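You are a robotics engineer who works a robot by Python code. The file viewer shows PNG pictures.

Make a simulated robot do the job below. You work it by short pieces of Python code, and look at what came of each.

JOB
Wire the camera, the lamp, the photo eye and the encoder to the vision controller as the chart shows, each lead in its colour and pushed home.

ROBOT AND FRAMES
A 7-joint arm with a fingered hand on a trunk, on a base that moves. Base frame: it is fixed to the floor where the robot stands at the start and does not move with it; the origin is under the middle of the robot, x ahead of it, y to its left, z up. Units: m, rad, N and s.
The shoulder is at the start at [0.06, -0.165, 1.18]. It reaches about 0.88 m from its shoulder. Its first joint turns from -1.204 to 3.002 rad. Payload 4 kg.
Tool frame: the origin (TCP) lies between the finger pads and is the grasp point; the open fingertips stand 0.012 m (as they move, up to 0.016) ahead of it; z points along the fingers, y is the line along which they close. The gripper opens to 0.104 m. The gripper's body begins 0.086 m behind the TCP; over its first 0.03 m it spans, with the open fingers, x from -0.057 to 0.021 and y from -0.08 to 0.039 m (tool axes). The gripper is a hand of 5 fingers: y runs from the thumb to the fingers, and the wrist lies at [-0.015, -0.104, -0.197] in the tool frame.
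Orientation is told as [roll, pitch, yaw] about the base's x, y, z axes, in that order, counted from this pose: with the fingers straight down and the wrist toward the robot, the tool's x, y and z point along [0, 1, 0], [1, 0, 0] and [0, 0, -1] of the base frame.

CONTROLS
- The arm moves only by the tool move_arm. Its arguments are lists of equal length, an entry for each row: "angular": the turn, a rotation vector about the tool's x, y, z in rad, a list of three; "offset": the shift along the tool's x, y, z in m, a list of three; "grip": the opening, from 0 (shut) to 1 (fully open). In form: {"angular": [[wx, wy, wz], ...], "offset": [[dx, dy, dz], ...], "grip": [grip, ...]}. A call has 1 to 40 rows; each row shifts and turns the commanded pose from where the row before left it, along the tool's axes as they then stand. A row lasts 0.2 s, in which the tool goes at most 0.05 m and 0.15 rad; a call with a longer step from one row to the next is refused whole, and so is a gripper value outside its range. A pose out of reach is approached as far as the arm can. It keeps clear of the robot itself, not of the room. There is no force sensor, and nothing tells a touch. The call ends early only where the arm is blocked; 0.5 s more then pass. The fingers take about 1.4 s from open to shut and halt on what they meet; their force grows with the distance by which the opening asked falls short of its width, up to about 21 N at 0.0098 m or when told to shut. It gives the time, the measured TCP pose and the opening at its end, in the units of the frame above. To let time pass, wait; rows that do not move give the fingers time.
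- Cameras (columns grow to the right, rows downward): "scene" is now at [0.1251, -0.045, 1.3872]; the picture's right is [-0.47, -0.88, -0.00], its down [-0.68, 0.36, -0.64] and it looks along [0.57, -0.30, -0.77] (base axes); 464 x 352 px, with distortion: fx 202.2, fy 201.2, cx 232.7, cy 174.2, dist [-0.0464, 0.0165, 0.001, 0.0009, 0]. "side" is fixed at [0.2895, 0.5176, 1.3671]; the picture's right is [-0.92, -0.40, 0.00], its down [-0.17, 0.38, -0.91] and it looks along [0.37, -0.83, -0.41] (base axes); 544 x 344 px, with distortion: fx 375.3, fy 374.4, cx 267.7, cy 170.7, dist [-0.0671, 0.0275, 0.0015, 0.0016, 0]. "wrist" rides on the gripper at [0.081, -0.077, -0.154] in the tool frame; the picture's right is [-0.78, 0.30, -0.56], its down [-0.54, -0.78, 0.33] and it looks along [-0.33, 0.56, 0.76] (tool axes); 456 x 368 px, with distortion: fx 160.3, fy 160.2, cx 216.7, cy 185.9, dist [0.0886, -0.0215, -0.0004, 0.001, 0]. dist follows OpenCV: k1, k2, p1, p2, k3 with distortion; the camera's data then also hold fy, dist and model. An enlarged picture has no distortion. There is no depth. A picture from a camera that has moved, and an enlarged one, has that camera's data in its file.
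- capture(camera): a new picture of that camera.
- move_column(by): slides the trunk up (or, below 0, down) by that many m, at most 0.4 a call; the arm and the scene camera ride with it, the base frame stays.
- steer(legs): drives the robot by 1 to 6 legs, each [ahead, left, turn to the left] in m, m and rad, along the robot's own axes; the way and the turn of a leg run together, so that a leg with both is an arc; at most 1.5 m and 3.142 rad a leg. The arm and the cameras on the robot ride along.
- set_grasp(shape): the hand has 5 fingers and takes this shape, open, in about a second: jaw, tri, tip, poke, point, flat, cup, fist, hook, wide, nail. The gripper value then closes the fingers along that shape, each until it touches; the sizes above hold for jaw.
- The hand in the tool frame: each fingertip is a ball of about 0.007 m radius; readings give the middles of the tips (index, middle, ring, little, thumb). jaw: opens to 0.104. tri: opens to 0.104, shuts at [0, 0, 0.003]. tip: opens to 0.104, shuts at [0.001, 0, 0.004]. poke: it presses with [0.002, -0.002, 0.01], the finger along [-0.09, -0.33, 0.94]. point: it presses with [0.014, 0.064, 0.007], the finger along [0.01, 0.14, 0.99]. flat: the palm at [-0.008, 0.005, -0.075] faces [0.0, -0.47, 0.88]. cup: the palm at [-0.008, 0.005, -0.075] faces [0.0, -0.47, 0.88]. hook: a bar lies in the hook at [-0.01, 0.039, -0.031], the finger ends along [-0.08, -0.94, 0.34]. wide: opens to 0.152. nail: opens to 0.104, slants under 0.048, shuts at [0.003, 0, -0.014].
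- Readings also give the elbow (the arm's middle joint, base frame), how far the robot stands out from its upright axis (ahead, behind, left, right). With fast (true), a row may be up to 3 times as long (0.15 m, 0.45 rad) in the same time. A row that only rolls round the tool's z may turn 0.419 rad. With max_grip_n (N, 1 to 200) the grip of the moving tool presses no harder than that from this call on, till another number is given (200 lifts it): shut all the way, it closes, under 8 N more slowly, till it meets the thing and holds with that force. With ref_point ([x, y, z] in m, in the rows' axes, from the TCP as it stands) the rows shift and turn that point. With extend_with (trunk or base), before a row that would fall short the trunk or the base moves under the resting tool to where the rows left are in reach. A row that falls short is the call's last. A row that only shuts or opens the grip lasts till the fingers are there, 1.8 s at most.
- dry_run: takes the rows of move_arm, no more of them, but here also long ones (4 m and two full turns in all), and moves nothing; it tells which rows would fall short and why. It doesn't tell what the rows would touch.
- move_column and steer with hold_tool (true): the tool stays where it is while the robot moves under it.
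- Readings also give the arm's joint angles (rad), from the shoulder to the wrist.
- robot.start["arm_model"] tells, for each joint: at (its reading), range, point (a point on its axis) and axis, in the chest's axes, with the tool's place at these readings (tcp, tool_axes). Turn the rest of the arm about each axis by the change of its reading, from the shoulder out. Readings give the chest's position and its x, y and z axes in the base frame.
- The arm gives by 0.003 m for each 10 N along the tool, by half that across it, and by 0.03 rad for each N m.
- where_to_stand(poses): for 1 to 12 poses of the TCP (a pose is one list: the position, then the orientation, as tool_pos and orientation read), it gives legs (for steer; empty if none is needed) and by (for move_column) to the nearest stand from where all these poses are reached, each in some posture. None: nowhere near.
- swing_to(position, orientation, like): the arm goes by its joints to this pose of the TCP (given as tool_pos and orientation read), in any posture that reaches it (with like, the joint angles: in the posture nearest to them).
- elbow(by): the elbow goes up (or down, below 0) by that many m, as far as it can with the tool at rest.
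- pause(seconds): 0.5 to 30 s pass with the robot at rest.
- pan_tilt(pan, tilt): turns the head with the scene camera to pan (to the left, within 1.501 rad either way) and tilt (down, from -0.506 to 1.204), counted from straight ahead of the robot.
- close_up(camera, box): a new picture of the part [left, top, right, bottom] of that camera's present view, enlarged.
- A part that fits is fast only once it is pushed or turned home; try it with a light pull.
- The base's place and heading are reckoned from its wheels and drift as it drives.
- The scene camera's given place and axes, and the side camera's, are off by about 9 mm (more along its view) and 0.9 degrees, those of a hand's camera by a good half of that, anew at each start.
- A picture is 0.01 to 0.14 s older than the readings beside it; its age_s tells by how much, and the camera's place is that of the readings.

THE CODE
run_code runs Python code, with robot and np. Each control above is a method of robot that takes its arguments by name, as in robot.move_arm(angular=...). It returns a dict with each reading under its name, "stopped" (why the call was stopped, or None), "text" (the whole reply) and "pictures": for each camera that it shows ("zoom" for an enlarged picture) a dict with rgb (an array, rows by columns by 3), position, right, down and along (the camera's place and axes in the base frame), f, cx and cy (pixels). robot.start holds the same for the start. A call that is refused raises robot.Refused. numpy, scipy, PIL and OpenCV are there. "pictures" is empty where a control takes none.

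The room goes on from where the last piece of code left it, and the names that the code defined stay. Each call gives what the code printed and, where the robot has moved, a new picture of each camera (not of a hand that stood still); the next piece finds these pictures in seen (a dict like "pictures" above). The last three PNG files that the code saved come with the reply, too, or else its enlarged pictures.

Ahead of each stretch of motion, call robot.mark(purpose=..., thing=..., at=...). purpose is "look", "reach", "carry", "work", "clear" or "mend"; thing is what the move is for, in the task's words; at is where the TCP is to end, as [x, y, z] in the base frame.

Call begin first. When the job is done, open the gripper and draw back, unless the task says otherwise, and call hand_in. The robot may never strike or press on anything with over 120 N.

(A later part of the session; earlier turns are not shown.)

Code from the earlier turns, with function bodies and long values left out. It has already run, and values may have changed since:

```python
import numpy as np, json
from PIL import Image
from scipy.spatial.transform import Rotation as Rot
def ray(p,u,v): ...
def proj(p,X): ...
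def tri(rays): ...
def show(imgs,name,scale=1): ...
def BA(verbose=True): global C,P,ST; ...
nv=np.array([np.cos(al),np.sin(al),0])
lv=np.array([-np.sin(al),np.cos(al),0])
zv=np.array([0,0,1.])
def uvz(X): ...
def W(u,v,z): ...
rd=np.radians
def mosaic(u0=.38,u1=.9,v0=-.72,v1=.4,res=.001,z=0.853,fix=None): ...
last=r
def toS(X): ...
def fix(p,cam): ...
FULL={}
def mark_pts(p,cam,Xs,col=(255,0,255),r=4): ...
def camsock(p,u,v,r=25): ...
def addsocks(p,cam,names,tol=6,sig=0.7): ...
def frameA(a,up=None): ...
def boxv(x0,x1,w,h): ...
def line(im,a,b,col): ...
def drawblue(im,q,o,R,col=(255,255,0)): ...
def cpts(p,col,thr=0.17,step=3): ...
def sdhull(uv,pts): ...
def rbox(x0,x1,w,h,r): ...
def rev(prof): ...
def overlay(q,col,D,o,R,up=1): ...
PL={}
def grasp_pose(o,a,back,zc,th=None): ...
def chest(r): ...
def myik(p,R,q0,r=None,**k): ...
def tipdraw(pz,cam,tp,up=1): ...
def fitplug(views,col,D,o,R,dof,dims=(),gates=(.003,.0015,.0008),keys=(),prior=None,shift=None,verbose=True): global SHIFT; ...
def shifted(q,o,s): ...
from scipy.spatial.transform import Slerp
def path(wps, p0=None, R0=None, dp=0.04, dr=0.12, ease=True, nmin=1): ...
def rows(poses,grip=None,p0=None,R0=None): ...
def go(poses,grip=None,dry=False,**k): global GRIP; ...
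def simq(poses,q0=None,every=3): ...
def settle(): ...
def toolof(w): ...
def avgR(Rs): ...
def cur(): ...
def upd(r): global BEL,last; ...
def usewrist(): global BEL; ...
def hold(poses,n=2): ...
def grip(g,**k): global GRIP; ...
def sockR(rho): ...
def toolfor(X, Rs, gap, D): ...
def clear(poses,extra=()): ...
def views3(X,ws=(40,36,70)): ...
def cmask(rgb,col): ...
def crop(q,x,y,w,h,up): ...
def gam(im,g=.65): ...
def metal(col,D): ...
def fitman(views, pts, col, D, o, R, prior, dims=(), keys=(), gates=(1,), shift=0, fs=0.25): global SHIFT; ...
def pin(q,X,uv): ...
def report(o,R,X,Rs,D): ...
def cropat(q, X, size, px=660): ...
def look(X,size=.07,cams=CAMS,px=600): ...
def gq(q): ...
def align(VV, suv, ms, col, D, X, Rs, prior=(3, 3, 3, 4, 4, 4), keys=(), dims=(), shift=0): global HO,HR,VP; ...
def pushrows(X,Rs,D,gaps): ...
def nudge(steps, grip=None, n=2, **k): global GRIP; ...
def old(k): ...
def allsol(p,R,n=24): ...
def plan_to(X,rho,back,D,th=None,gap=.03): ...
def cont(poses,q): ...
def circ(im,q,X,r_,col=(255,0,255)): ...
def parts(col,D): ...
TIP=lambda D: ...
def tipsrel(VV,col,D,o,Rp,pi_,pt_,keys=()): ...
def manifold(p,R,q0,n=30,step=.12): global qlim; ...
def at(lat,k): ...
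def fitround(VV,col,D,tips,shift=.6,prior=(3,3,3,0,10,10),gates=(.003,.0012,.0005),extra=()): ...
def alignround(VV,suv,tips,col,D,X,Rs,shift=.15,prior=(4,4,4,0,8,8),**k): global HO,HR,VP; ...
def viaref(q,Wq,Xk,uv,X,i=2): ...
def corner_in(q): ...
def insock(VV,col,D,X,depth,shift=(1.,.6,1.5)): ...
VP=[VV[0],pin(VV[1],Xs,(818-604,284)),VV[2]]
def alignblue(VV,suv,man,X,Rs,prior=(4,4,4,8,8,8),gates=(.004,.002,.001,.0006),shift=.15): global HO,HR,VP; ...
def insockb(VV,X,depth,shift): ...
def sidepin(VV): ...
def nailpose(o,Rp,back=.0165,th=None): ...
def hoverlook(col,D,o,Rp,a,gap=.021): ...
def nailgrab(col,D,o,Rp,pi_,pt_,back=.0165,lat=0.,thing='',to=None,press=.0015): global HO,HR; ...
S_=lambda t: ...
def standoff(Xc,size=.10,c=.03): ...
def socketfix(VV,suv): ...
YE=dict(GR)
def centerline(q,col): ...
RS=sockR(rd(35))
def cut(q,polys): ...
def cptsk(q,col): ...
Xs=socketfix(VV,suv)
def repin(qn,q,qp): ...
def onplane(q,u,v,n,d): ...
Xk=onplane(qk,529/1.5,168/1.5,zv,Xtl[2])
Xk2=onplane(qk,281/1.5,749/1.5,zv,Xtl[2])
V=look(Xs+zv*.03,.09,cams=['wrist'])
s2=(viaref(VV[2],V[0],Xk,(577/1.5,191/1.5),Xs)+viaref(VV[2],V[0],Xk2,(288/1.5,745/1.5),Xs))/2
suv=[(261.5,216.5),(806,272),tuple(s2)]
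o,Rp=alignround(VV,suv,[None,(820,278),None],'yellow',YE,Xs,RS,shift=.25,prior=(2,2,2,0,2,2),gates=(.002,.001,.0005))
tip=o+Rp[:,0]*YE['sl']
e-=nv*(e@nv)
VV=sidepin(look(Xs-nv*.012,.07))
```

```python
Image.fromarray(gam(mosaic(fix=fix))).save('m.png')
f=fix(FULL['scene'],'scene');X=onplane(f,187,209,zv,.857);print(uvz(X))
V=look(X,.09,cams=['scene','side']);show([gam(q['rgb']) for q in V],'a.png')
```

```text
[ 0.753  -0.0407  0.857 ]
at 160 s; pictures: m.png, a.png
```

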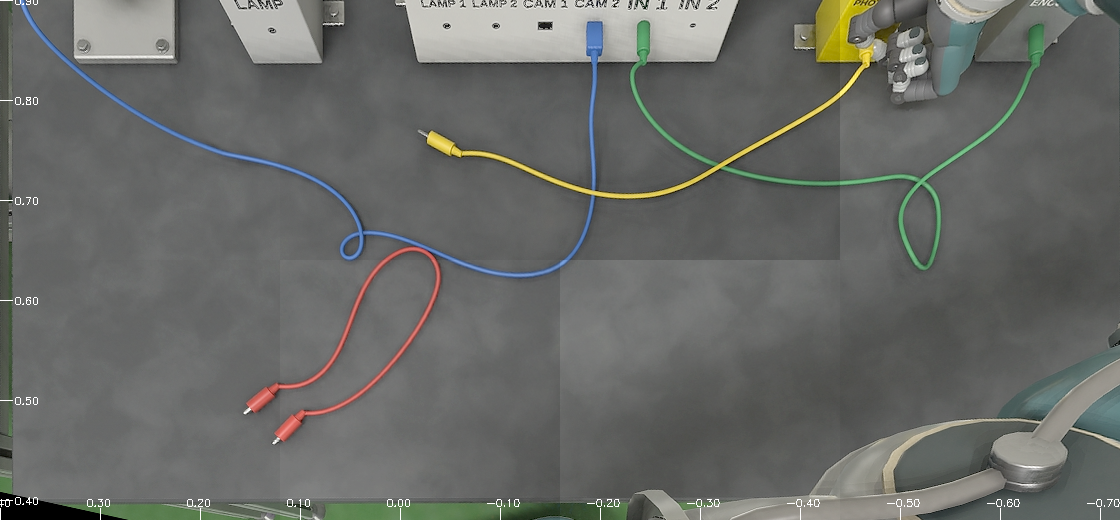

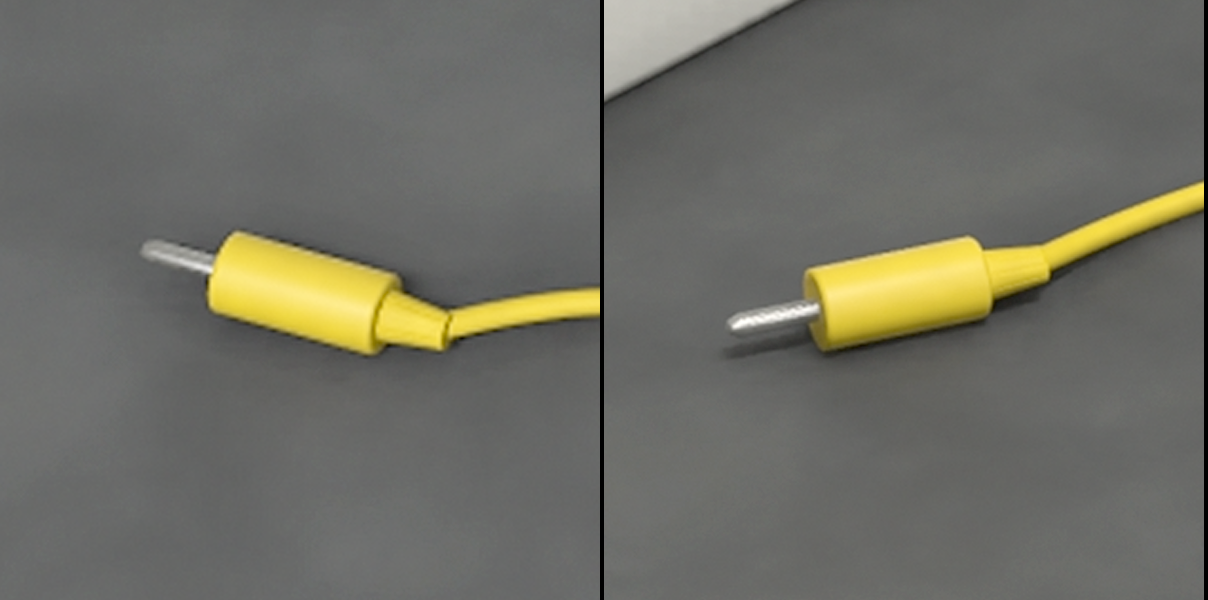

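```python
Xt_,e=tri([ray(V[0],141,248),ray(V[1],726-604,324)]);Xr,e2=tri([ray(V[0],449,332),ray(V[1],1049-604,261)]);print(uvz(Xt_),uvz(Xr),e,e2)
Rp=frameA((Xt_-Xr)*[1,1,0]);o=Xt_-Rp[:,0]*YE['sl']
o,Rp,_=fitman(V,[cpts(q,'yellow') for q in V],'yellow',YE,o,Rp,[3,3,2,0,3,5],gates=(.003,.0015,.0006),shift=.5,keys=[(0,TIP,141,248,.3),(1,TIP,122,324,.3)])
show([overlay(gq(shifted(q,o,s)),'yellow',YE,o,Rp) for q,s in zip(V,SHIFT)],'fit.png');PL['y1']=(o,Rp)
print(uvz(o),np.degrees(np.arctan2(Rp[1,0],Rp[0,0])))
pg,Rg,a=nailpose(o,Rp);hov=pg+zv*.021
p0,R0=cur();sl=Slerp([0,1],Rot.from_matrix([R0,Rg]))
wps=[(p0-R0[:,2]*.024-nv*.006,R0),(p0-R0[:,2]*.06-nv*.045+zv*.015,sl(.05).as_matrix()),(W(.73,-.24,.985),sl(.5).as_matrix()),(hov+zv*.055-lv*.015-nv*.005,sl(.97).as_matrix()),(hov,Rg)]
ps_=path(wps,dp=.04,dr=.12);print(len(ps_),uvz(hov))
clear(ps_[1:],extra=['C2','I1','enc']);clear([(pg,Rg)]);simq(ps_);go(ps_,grip=.2,dry=True);
```

```text
[ 0.767  -0.0178  0.8578] [ 0.7427 -0.0619  0.8577] [0.0005537616155987639, 0.0005537616155988237] [0.00021064205843511385, 0.00021064205843528648]
fit [(242, 0.28), (248, 0.3)] sd [0.38 0.6  0.63 0.59 0.54] shift [[0.7, 0.1], [-0.5, 0.4]]
[ 0.7597 -0.0293  0.8586] 46.450313984501626
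17 [ 0.7524 -0.0426  0.865 ]
{'table': (0.022, 15, 12)}
{'table': (0.001, 0, 12)}
0 0.000 m0.98 [ 0.69  1.25 -1.11  1.32  1.3  -0.99  2.02] el [ 0.48 -0.54  1.26] wr [ 0.76 -0.47  1.12]
3 0.000 m0.87 [ 0.61  1.5  -1.08  1.64  1.27 -0.95  2.05] el [ 0.43 -0.57  1.32] wr [ 0.7  -0.48  1.17]
6 0.000 m0.55 [ 0.62  1.42 -1.03  1.96  0.94 -1.15  2.27] el [ 0.45 -0.57  1.29] wr [ 0.67 -0.36  1.19]
9 0.000 m0.40 [ 0.65  1.1  -1.01  2.11  0.63 -1.49  2.3 ] el [ 0.5  -0.51  1.22] wr [ 0.64 -0.23  1.19]
12 0.000 m0.38 [ 0.7   0.73 -1.13  1.97  0.32 -1.62  2.12] el [ 0.54 -0.42  1.15] wr [ 0.63 -0.11  1.15]
15 0.000 m0.54 [ 0.63  0.52 -1.19  1.71  0.08 -1.47  1.96] el [ 0.53 -0.36  1.1 ] wr [ 0.63 -0.05  1.07]
16 0.000 m0.58 [ 0.59  0.49 -1.17  1.65  0.04 -1.43  1.94] el [ 0.52 -0.35  1.09] wr [ 0.63 -0.05  1.05]
every row is in reach
fingertips at the last pose, as now bent (base frame): [[0.719, -0.238, 0.878], [0.696, -0.247, 0.918], [0.681, -0.258, 0.921], [0.673, -0.268, 0.922], [0.704, -0.225, 0.88]]
at 160 s; pictures: scene, wrist, side, fit.png
```

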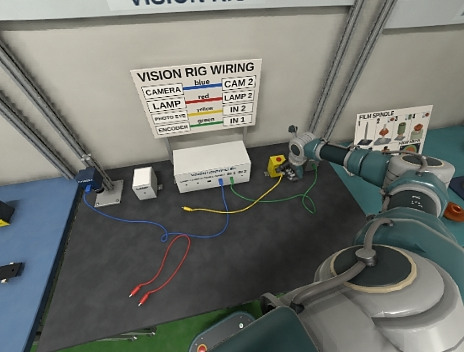

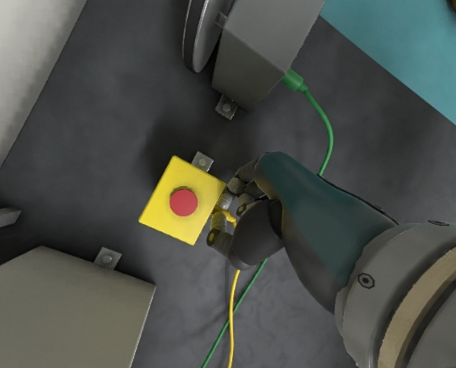

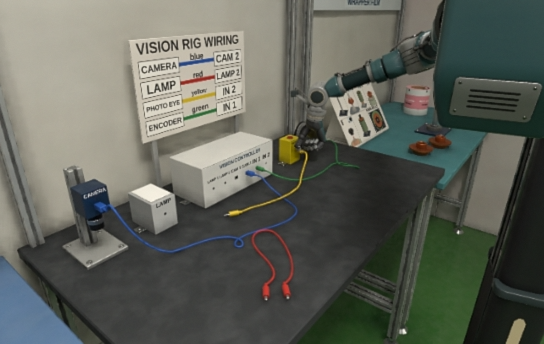

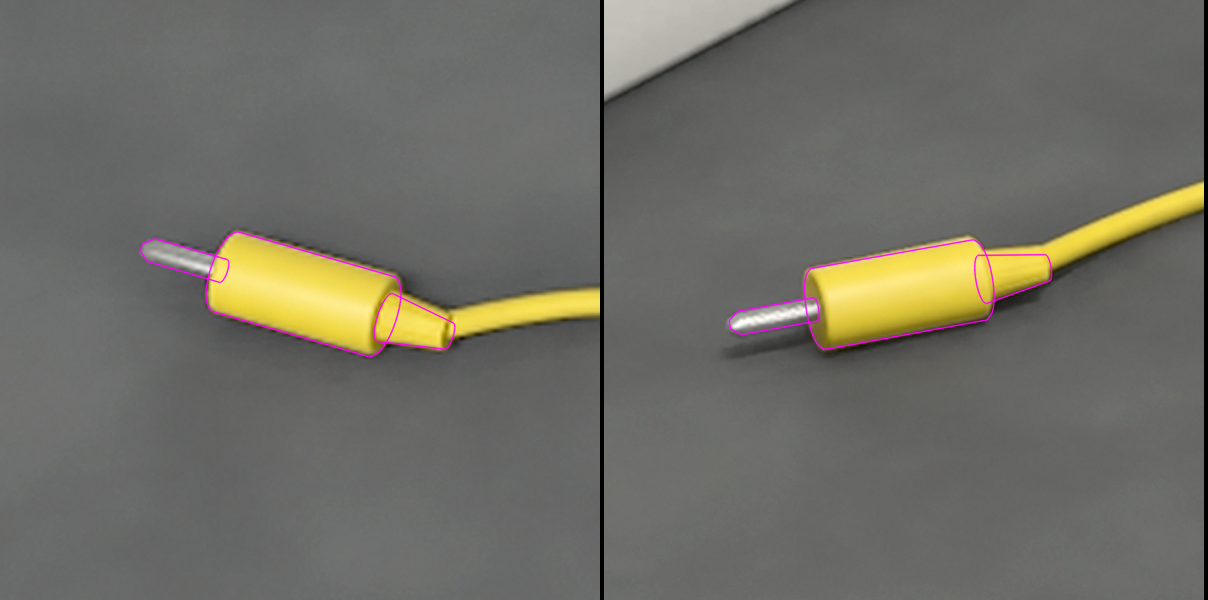

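```python
robot.mark(purpose='clear',thing='yellow plug in the photo eye',at=[float(x) for x in ps_[3][0]])
r=robot.move_arm(angular=[[0,0,0]],offset=[[0,0,0]],grip=[.24]);GRIP=.24;upd(r)
go(ps_[:4],grip=.24)
V=look(Xs-nv*.012,.07);show([gam(q['rgb']) for q in V],'b.png')
robot.mark(purpose='reach',thing='second yellow plug (for IN 2)',at=[float(x) for x in pg])
ps_=path(wps[2:],dp=.04,dr=.12)
go(hold(ps_,1),grip=.2)
VV=hoverlook('yellow',YE,o,Rp,a)
```

```text
t=161.4 stopped: None tcp(uvz) [ 0.82   -0.4395  0.8876] gap 0.025 q [0.71, 1.201, -1.133, 1.288, 1.276, -0.988, 2.046] chest z 1.3447
t=162.9 stopped: None tcp(uvz) [ 0.7628 -0.4635  0.9598] gap 0.0245 q [0.648, 1.501, -1.108, 1.649, 1.262, -0.958, 2.068] chest z 1.3452
   err mm [-1.2  0.1  0.3] rad [-0.0038 -0.0014  0.001 ]
t=165.8 stopped: None tcp(uvz) [ 0.7522 -0.0412  0.8652] gap 0.021 q [0.824, 0.536, -1.487, 1.646, 0.195, -1.398, 2.157] chest z 1.3464
   err mm [0.2 1.4 0.2] rad [-0.0006  0.0006  0.0053]
at 166 s; pictures: scene, wrist, side, b.png, a.png
```

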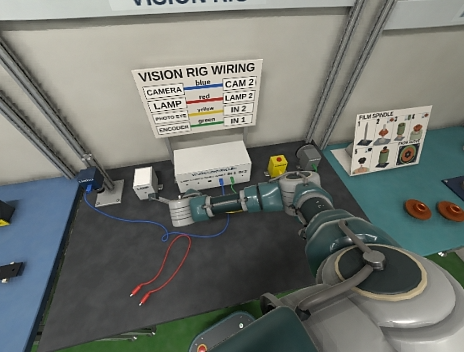

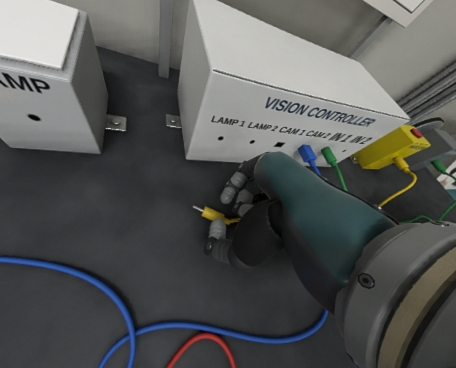

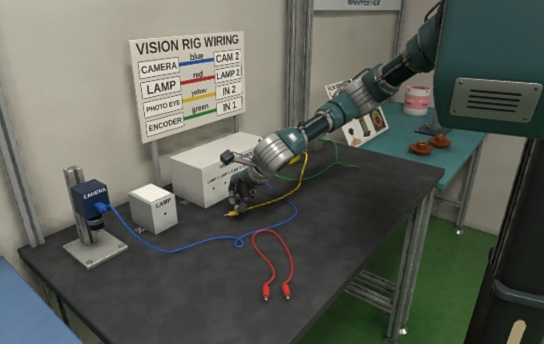

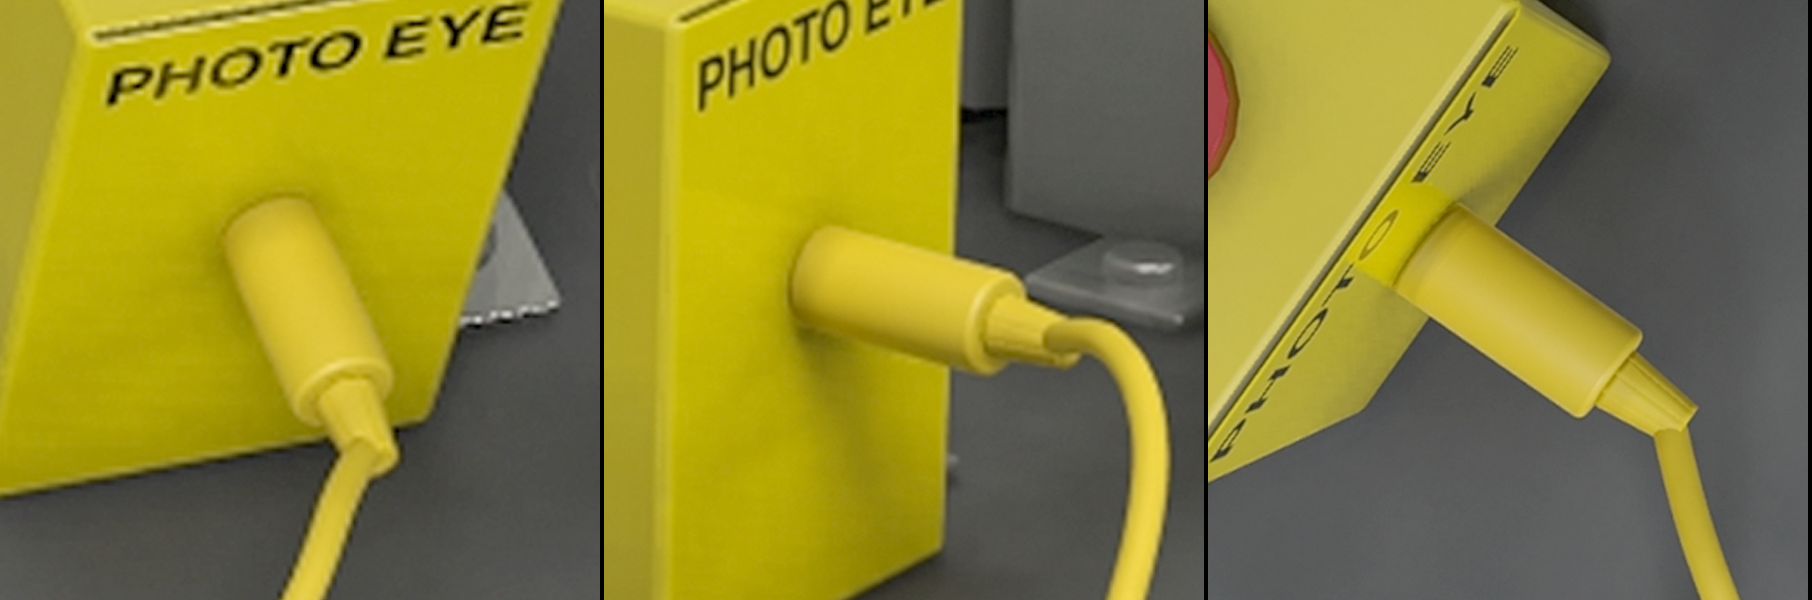

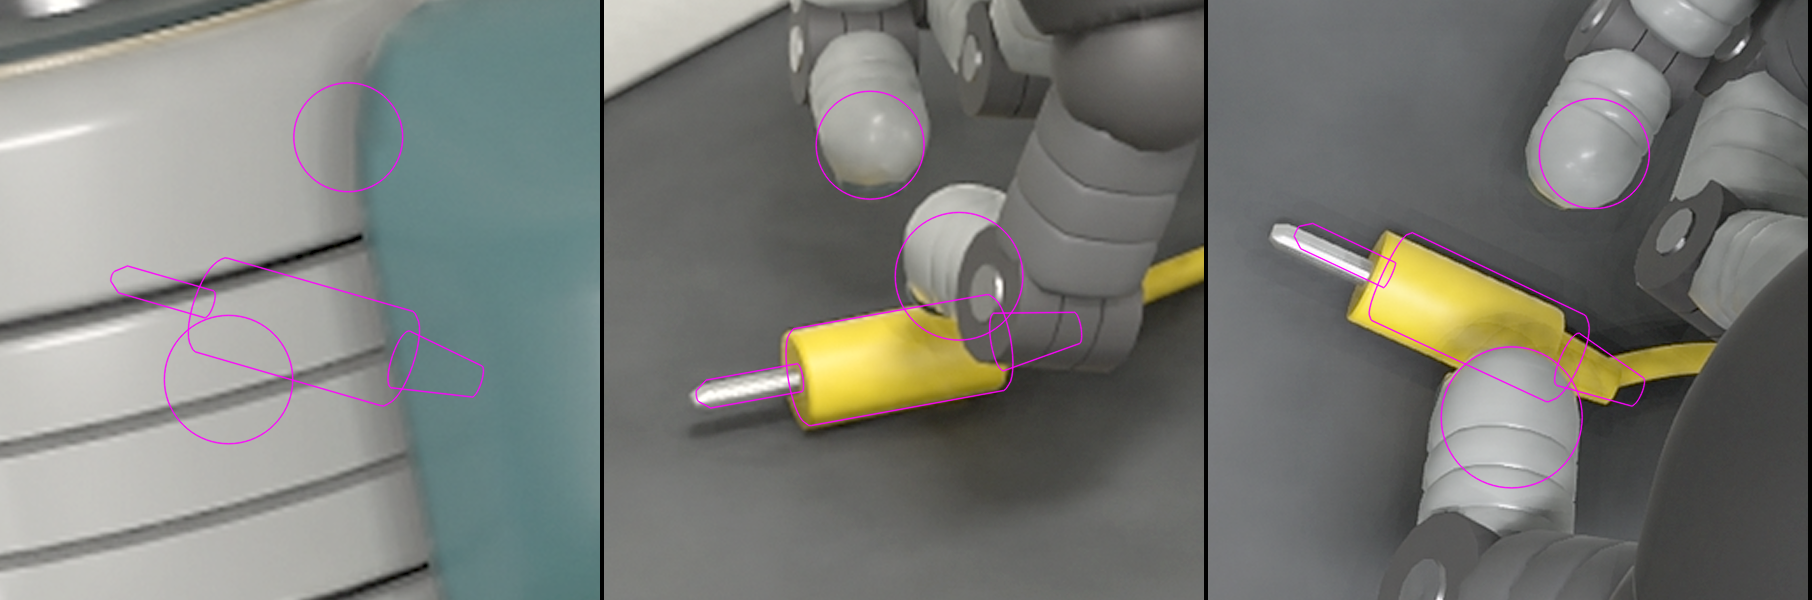

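```python
pi_=[None,(872,130),(1582,152)];pt_=[None,(969,248),(1507,421)]
VV[0]=dict(VV[0],rgb=np.zeros_like(VV[0]['rgb']))
o2,R2,(Xi,Xt)=tipsrel(VV,'yellow',YE,o,Rp,pi_,pt_)
ims=[]
for q,s in zip(VV[1:],SHIFT[1:]):
    q=shifted(q,o2,s);im=overlay(gq(q),'yellow',YE,o2,R2);circ(im,q,Xi,.007);circ(im,q,Xt,.0078);ims.append(im)
show(ims,'a.png');print(last['fingertips'])
```

```text
fit [(0, 0), (223, 0.18), (239, 0.22)] sd [0.4  0.61 0.65 0.65 0.56] shift [[0.0, -0.0], [0.8, 0.6], [-0.2, -0.8]]
tip in plug frame mm [-14.9 -14.4  25.1] [0.3 0.3]
tip in plug frame mm [-15.1  20.1  26.2] [0.6 0.6]
[[0.0034, 0.0183, -0.0138], [-0.0095, -0.0036, -0.0477], [-0.0252, -0.0077, -0.055], [-0.036, -0.0084, -0.0625], [0.0023, -0.0187, -0.0151]]
at 166 s; pictures: a.png
```

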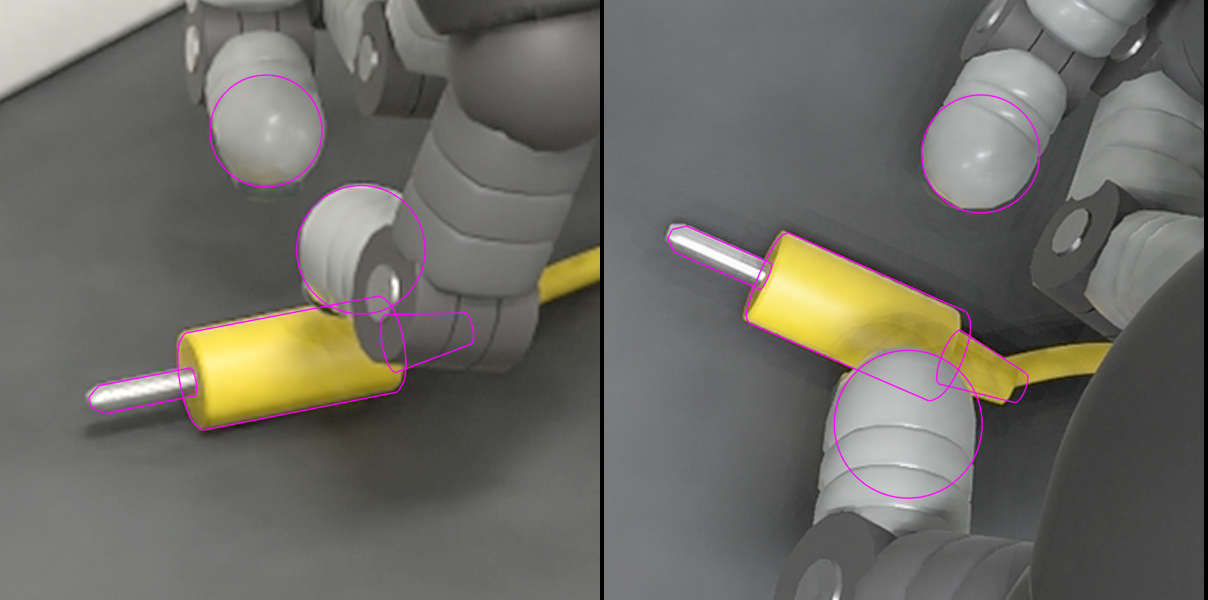

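```python
Xc=toS(P['I2'])
VV=nailgrab('yellow',YE,o,Rp,pi_,pt_,lat=-.0005,thing='second yellow plug to IN 2',to=Xc-nv*.05,press=.001)
```

```text
fit [(0, 0), (223, 0.18), (239, 0.22)] sd [0.4  0.61 0.65 0.65 0.56] shift [[0.0, -0.0], [0.8, 0.6], [-0.2, -0.8]]
tip in plug frame mm [-14.9 -14.4  25.1] [0.3 0.3]
tip in plug frame mm [-15.1  20.1  26.2] [0.6 0.6]
move [  1.7682  -1.8066 -24.3507]
t=167.2 stopped: None tcp(uvz) [ 0.7546 -0.0429  0.8429] gap 0.0213 q [0.794, 0.518, -1.489, 1.578, 0.168, -1.339, 2.164] chest z 1.3451
t=167.9 stopped: None tcp(uvz) [ 0.7557 -0.0421  0.8431] gap 0.0122 q [0.796, 0.517, -1.489, 1.576, 0.168, -1.339, 2.164] chest z 1.345
   tips [0.0033, 0.011, -0.0138] [0.0031, -0.0136, -0.0159]
t=169.1 stopped: None tcp(uvz) [ 0.7554 -0.0427  0.8624] gap 0.0081 q [0.822, 0.538, -1.485, 1.634, 0.194, -1.384, 2.155] chest z 1.3455
[0.0035, 0.0098, -0.0139] [0.003, -0.013, -0.0154]
at 169 s; pictures: scene, wrist, side, a.png
```

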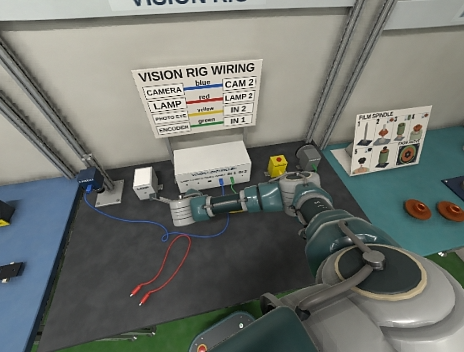

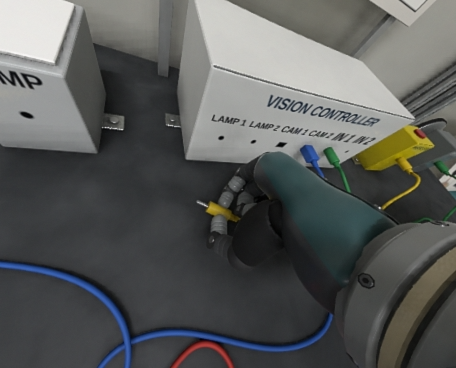

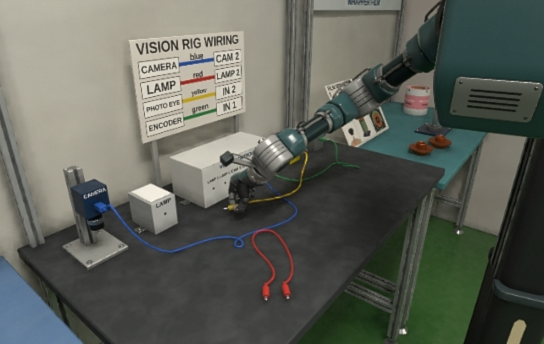

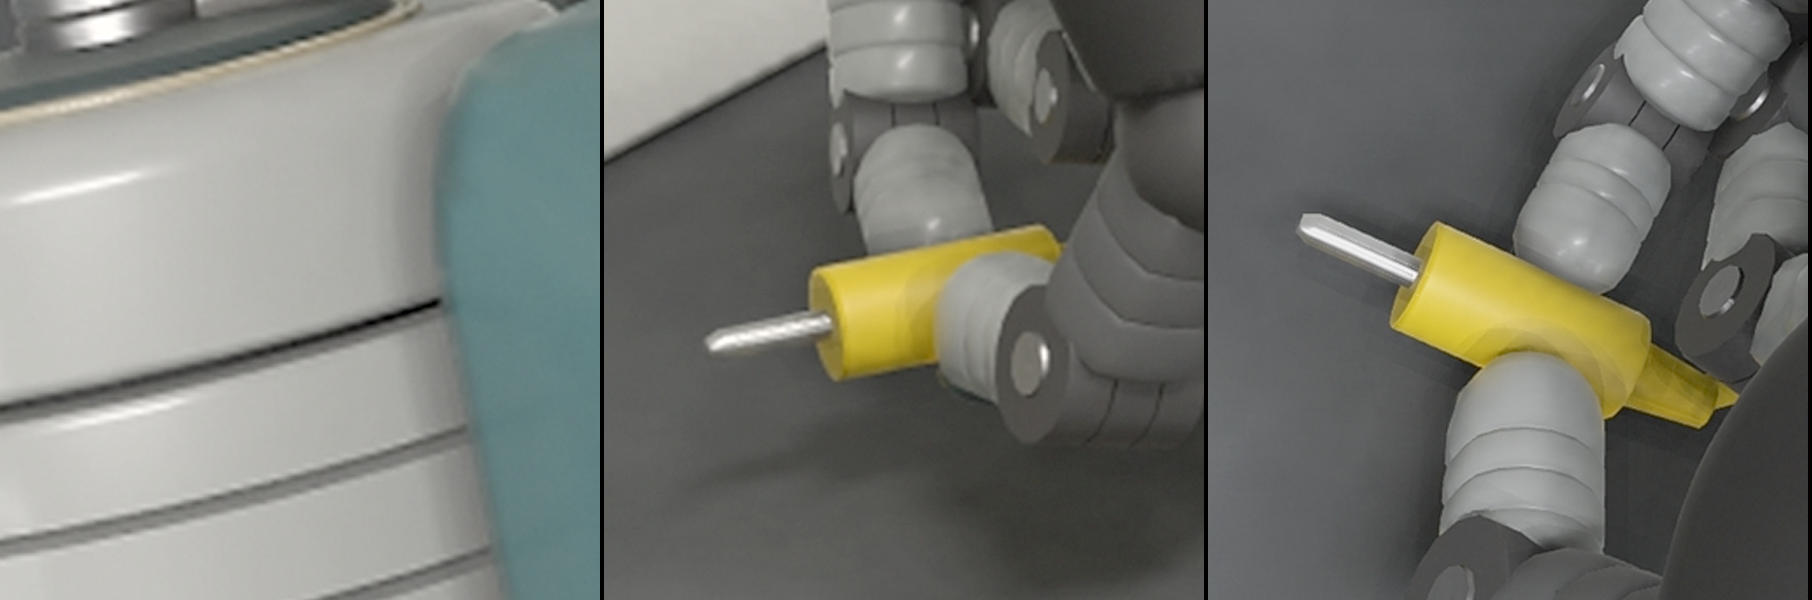

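```python
VV[0]=dict(VV[0],rgb=np.zeros_like(VV[0]['rgb']))
o,Rp,HO,HR=fitround(VV,'yellow',YE,[None,(706,344),(1299,221)],gates=(.004,.002,.001,.0005))
RS=sockR(rd(40))
pt,Rt=toolfor(Xc,RS,.032,YE)
p0,R0=cur()
sl=Slerp([0,1],Rot.from_matrix([R0,Rt]))
wps=[(p0+zv*.04-nv*.015-lv*.008,sl(.05).as_matrix()),(W(.685,-.16,.955),sl(.55).as_matrix()),(pt-nv*.055+zv*.035+lv*.005,sl(.97).as_matrix()),(pt,Rt)]
ps_=path(wps,dp=.035,dr=.11);print(len(ps_),uvz(pt))
clear(ps_,extra=['C2','I1','pe']);clear([toolfor(Xc,RS,-.0135,YE)],extra=['C2','I1','pe']);simq(ps_)
go(ps_,dry=True);
V0=look(Xc,.07,cams=['scene','side']);show([gam(q['rgb']) for q in V0],'b.png')
```

```text
fit [(0, 0), (227, 0.13), (300, 0.17)] sd [0.46 0.66 0.68 0.58 0.48] shift [[0.0, -0.0], [0.8, 0.6], [-0.1, -0.8]]
in hand [ 0.0191 -0.0037 -0.0121] axis [0.9699 0.0005 0.2436] theta 14.1 yaw 0.0
15 [ 0.7791 -0.2734  0.8851]
{'table': (0.016, 14, 7), 'plug I1': (0.023, 14, 10)}
{'table': (0.016, 0, 7), 'ctl': (0.007, 0, 13), 'plug I1': (0.017, 0, 10)}
0 0.000 m0.57 [ 0.78  0.57 -1.39  1.71  0.19 -1.44  2.12] el [ 0.56 -0.36  1.14] wr [ 0.63 -0.05  1.07]
3 0.000 m0.37 [ 0.61  0.68 -1.12  1.98  0.26 -1.64  2.2 ] el [ 0.52 -0.4   1.12] wr [ 0.6  -0.09  1.13]
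6 0.000 m0.34 [ 0.38  0.82 -0.81  2.15  0.41 -1.67  2.34] el [ 0.47 -0.46  1.13] wr [ 0.59 -0.16  1.16]
9 0.000 m0.44 [ 0.16  0.91 -0.48  2.08  0.61 -1.54  2.39] el [ 0.43 -0.49  1.13] wr [ 0.63 -0.24  1.15]
12 0.000 m0.56 [ 0.04  0.86 -0.24  1.87  0.74 -1.44  2.34] el [ 0.4  -0.49  1.12] wr [ 0.67 -0.31  1.12]
14 0.000 m0.59 [ 0.17  0.74 -0.27  1.64  0.7  -1.42  2.23] el [ 0.43 -0.46  1.1 ] wr [ 0.72 -0.31  1.1 ]
every row is in reach
fingertips at the last pose, as now bent (base frame): [[0.678, -0.48, 0.889], [0.655, -0.488, 0.925], [0.637, -0.483, 0.929], [0.626, -0.48, 0.933], [0.682, -0.464, 0.905]]
at 169 s; pictures: scene, wrist, side, fit.png, b.png
```

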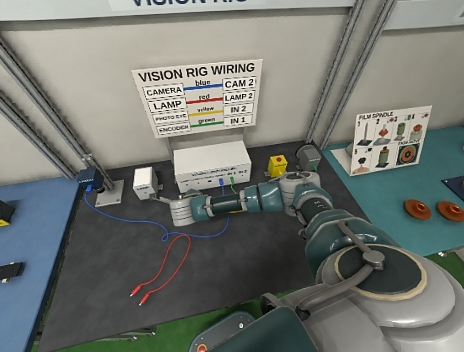

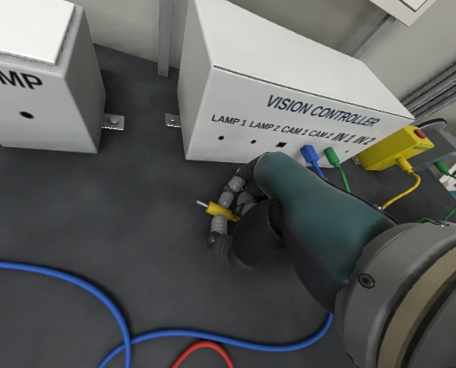

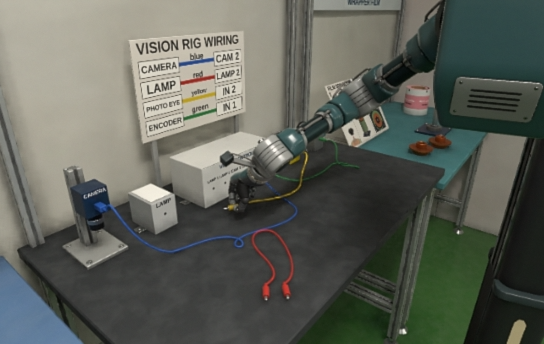

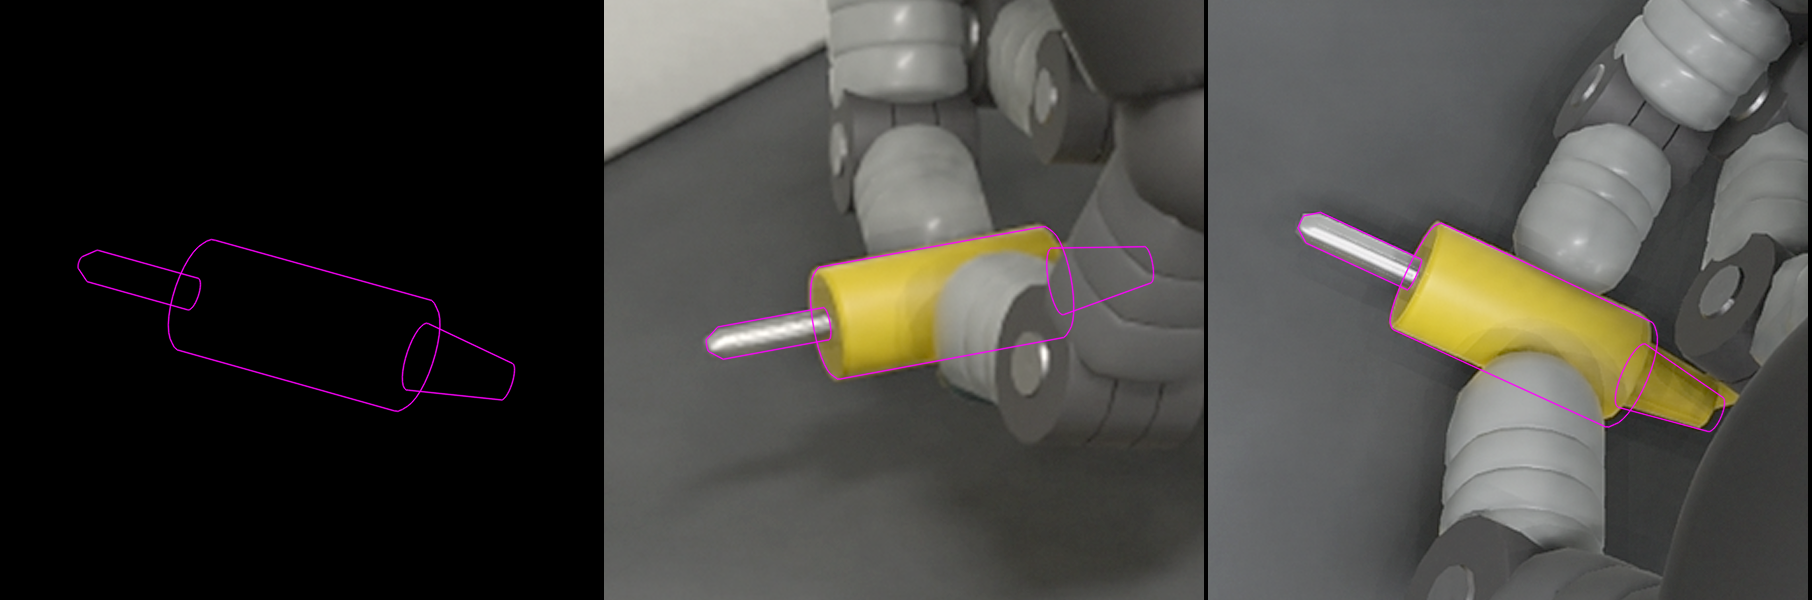

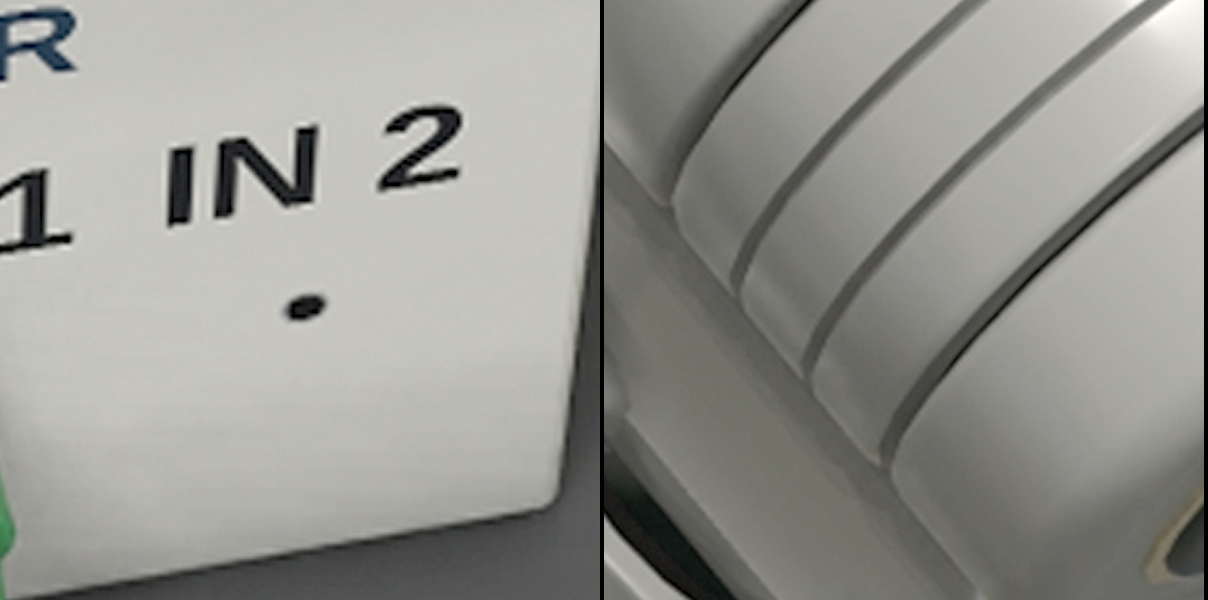

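```python
go(hold(ps_,1),max_grip_n=200)
VV=standoff(Xc)
```

```text
t=172.6 stopped: None tcp(uvz) [ 0.7762 -0.276   0.8866] gap 0.0059 q [0.564, 1.082, -1.0, 1.656, 0.99, -1.1, 2.536] chest z 1.3458
   err mm [-3.4 -1.8  1.5] rad [0.0052 0.0036 0.0032]
socket predicted [array([256.4, 162.5]), array([764.2, 255.5]), array([1339.6,  221.6])]
at 173 s; pictures: scene, wrist, side, a.png
```

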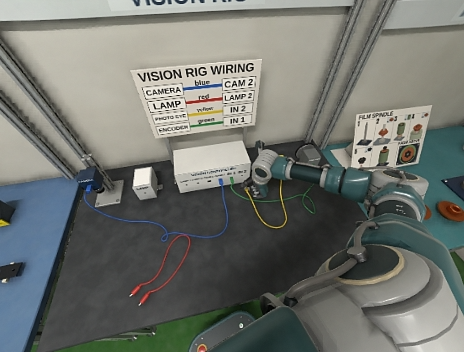

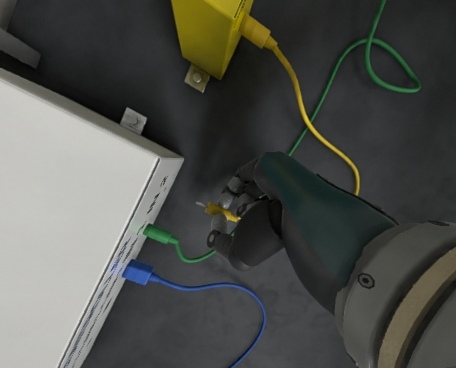

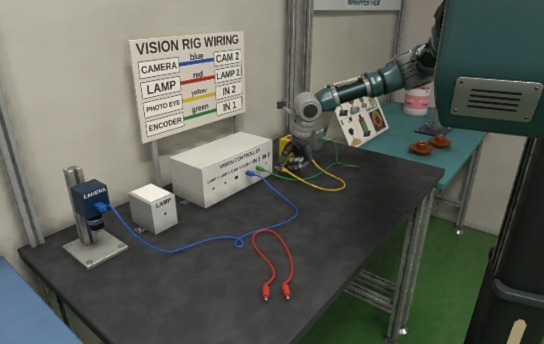

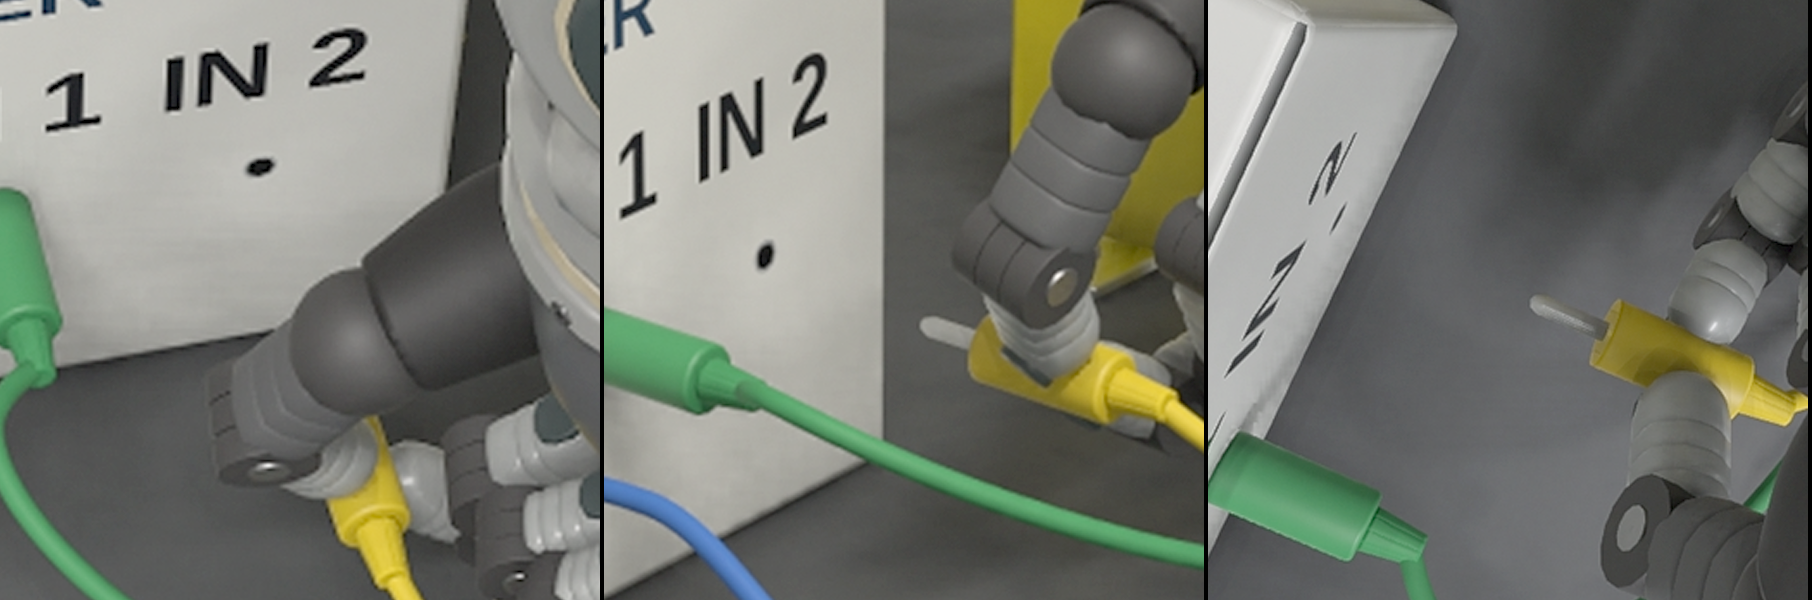

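```python
suv=[(260,167.5),(766,256),(1339,217)]
Xs=socketfix(VV,suv)
o,Rp=alignround(VV,suv,[None,(920,323),(1530,301)],'yellow',YE,Xs,RS,gates=(.005,.002,.001,.0005))
V=look(Xs+zv*.04,.11,cams=['wrist']);show([gam(V[0]['rgb'])],'b.png',1.5)
```

```text
socket [ 0.8398 -0.2817  0.8994] [0.6 0.3 0.4]
fit [(97, 0.18), (146, 0.21), (146, 0.32)] sd [0.14 0.17 0.15 0.29 0.35] shift [[0.0, 0.0], [-0.3, 0.0], [0.3, -0.0]]
in hand [ 0.0181 -0.0015 -0.0069] axis [ 0.9712 -0.0429  0.2342] theta 13.6 yaw -2.5
tip rel. socket (along,left,up) mm [-34.54   0.11  -2.93] axis yaw/pitch deg [1.7 1.7] rot err [ 0.2 -1.7  1.7]
at 173 s; pictures: fit.png, b.png
```

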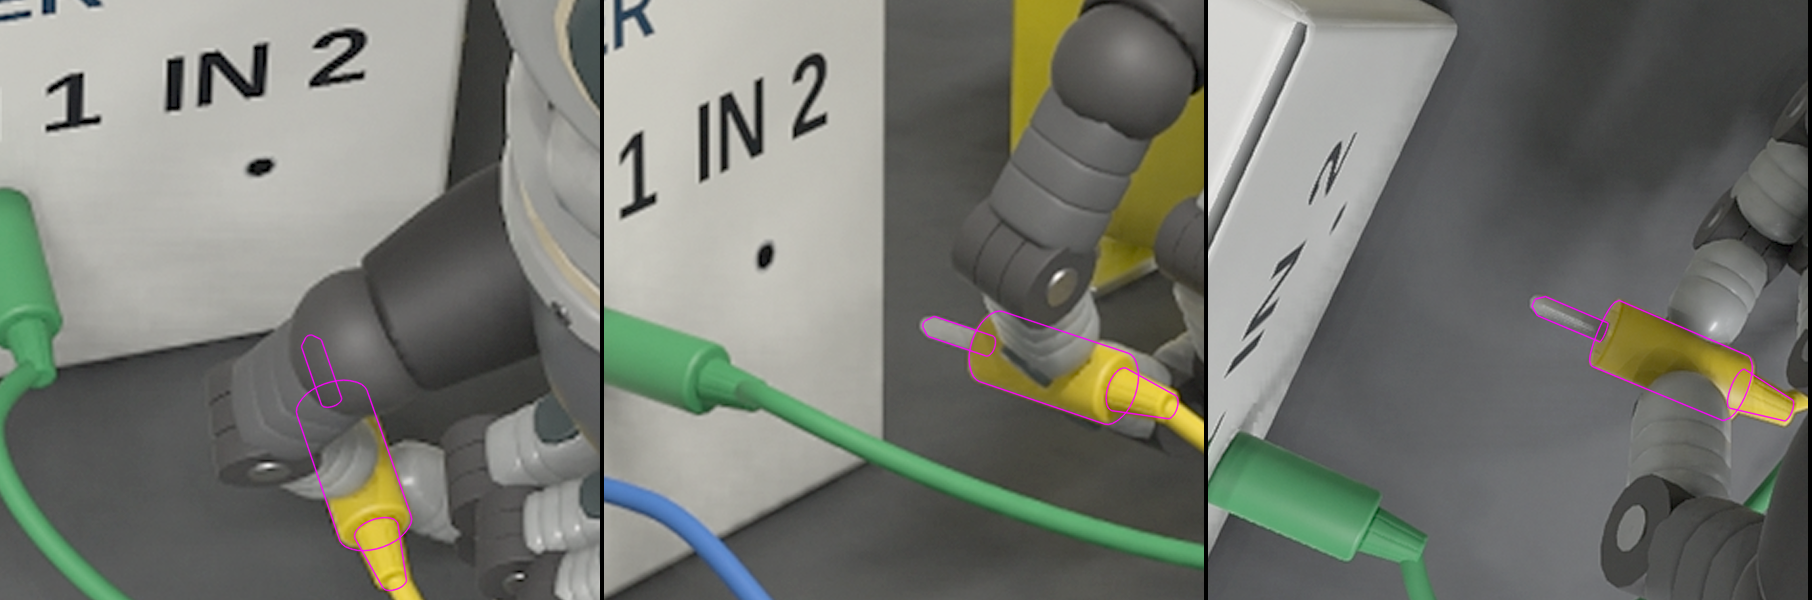

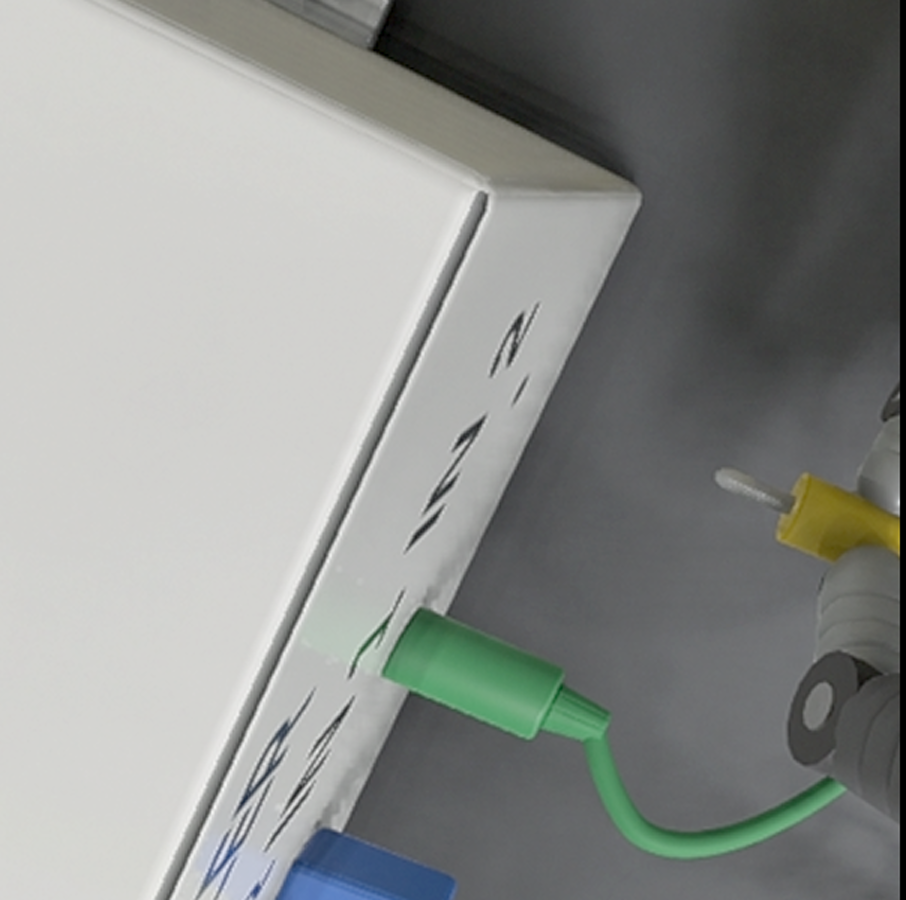

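```python
Xk=onplane(VP[2],1426-1208,541,zv,Xs[2]);Xk2=onplane(VP[2],1381-1208,494,zv,Xs[2]);Xp=onplane(VP[0],173,60,nv,Xs@nv);print(uvz(Xk),uvz(Xk2))
robot.mark(purpose='work',thing='second yellow plug into IN 2',at=[float(x) for x in toolfor(Xs,RS,-YE['sl'],YE)[0]])
ps_=path([toolfor(Xs,RS,.0035,YE)],dp=.01,nmin=3);clear(ps_,extra=['I1'])
go(hold(ps_,2),max_grip_n=200)
VV=standoff(Xs,.08,.016)
V=look(Xk,.06,cams=['wrist']);show([gam(V[0]['rgb'])],'b.png');print(proj(V[0],np.array([Xk,Xk2])),proj(VV[0],Xp))
```

```text
[ 0.8032 -0.2362  0.8994] [ 0.8137 -0.2409  0.8994]
{'table': (0.018, 0, 7), 'ctl': (0.023, 4, 10), 'plug I1': (0.022, 2, 10)}
t=174.3 stopped: None tcp(uvz) [ 0.8088 -0.2746  0.8896] gap 0.0058 q [0.632, 1.007, -0.984, 1.529, 1.026, -1.161, 2.478] chest z 1.3458
   err mm [ 1.7  0.2 -0.8] rad [-0.0005 -0.0057 -0.0034]
socket predicted [array([270.9, 208.3]), array([810.8, 270.3]), array([1397.1,  253.4])]
[[300.     300.    ]
 [222.8127 223.5176]] [[160.9962  72.3905]]
at 174 s; pictures: scene, wrist, side, a.png, b.png
```

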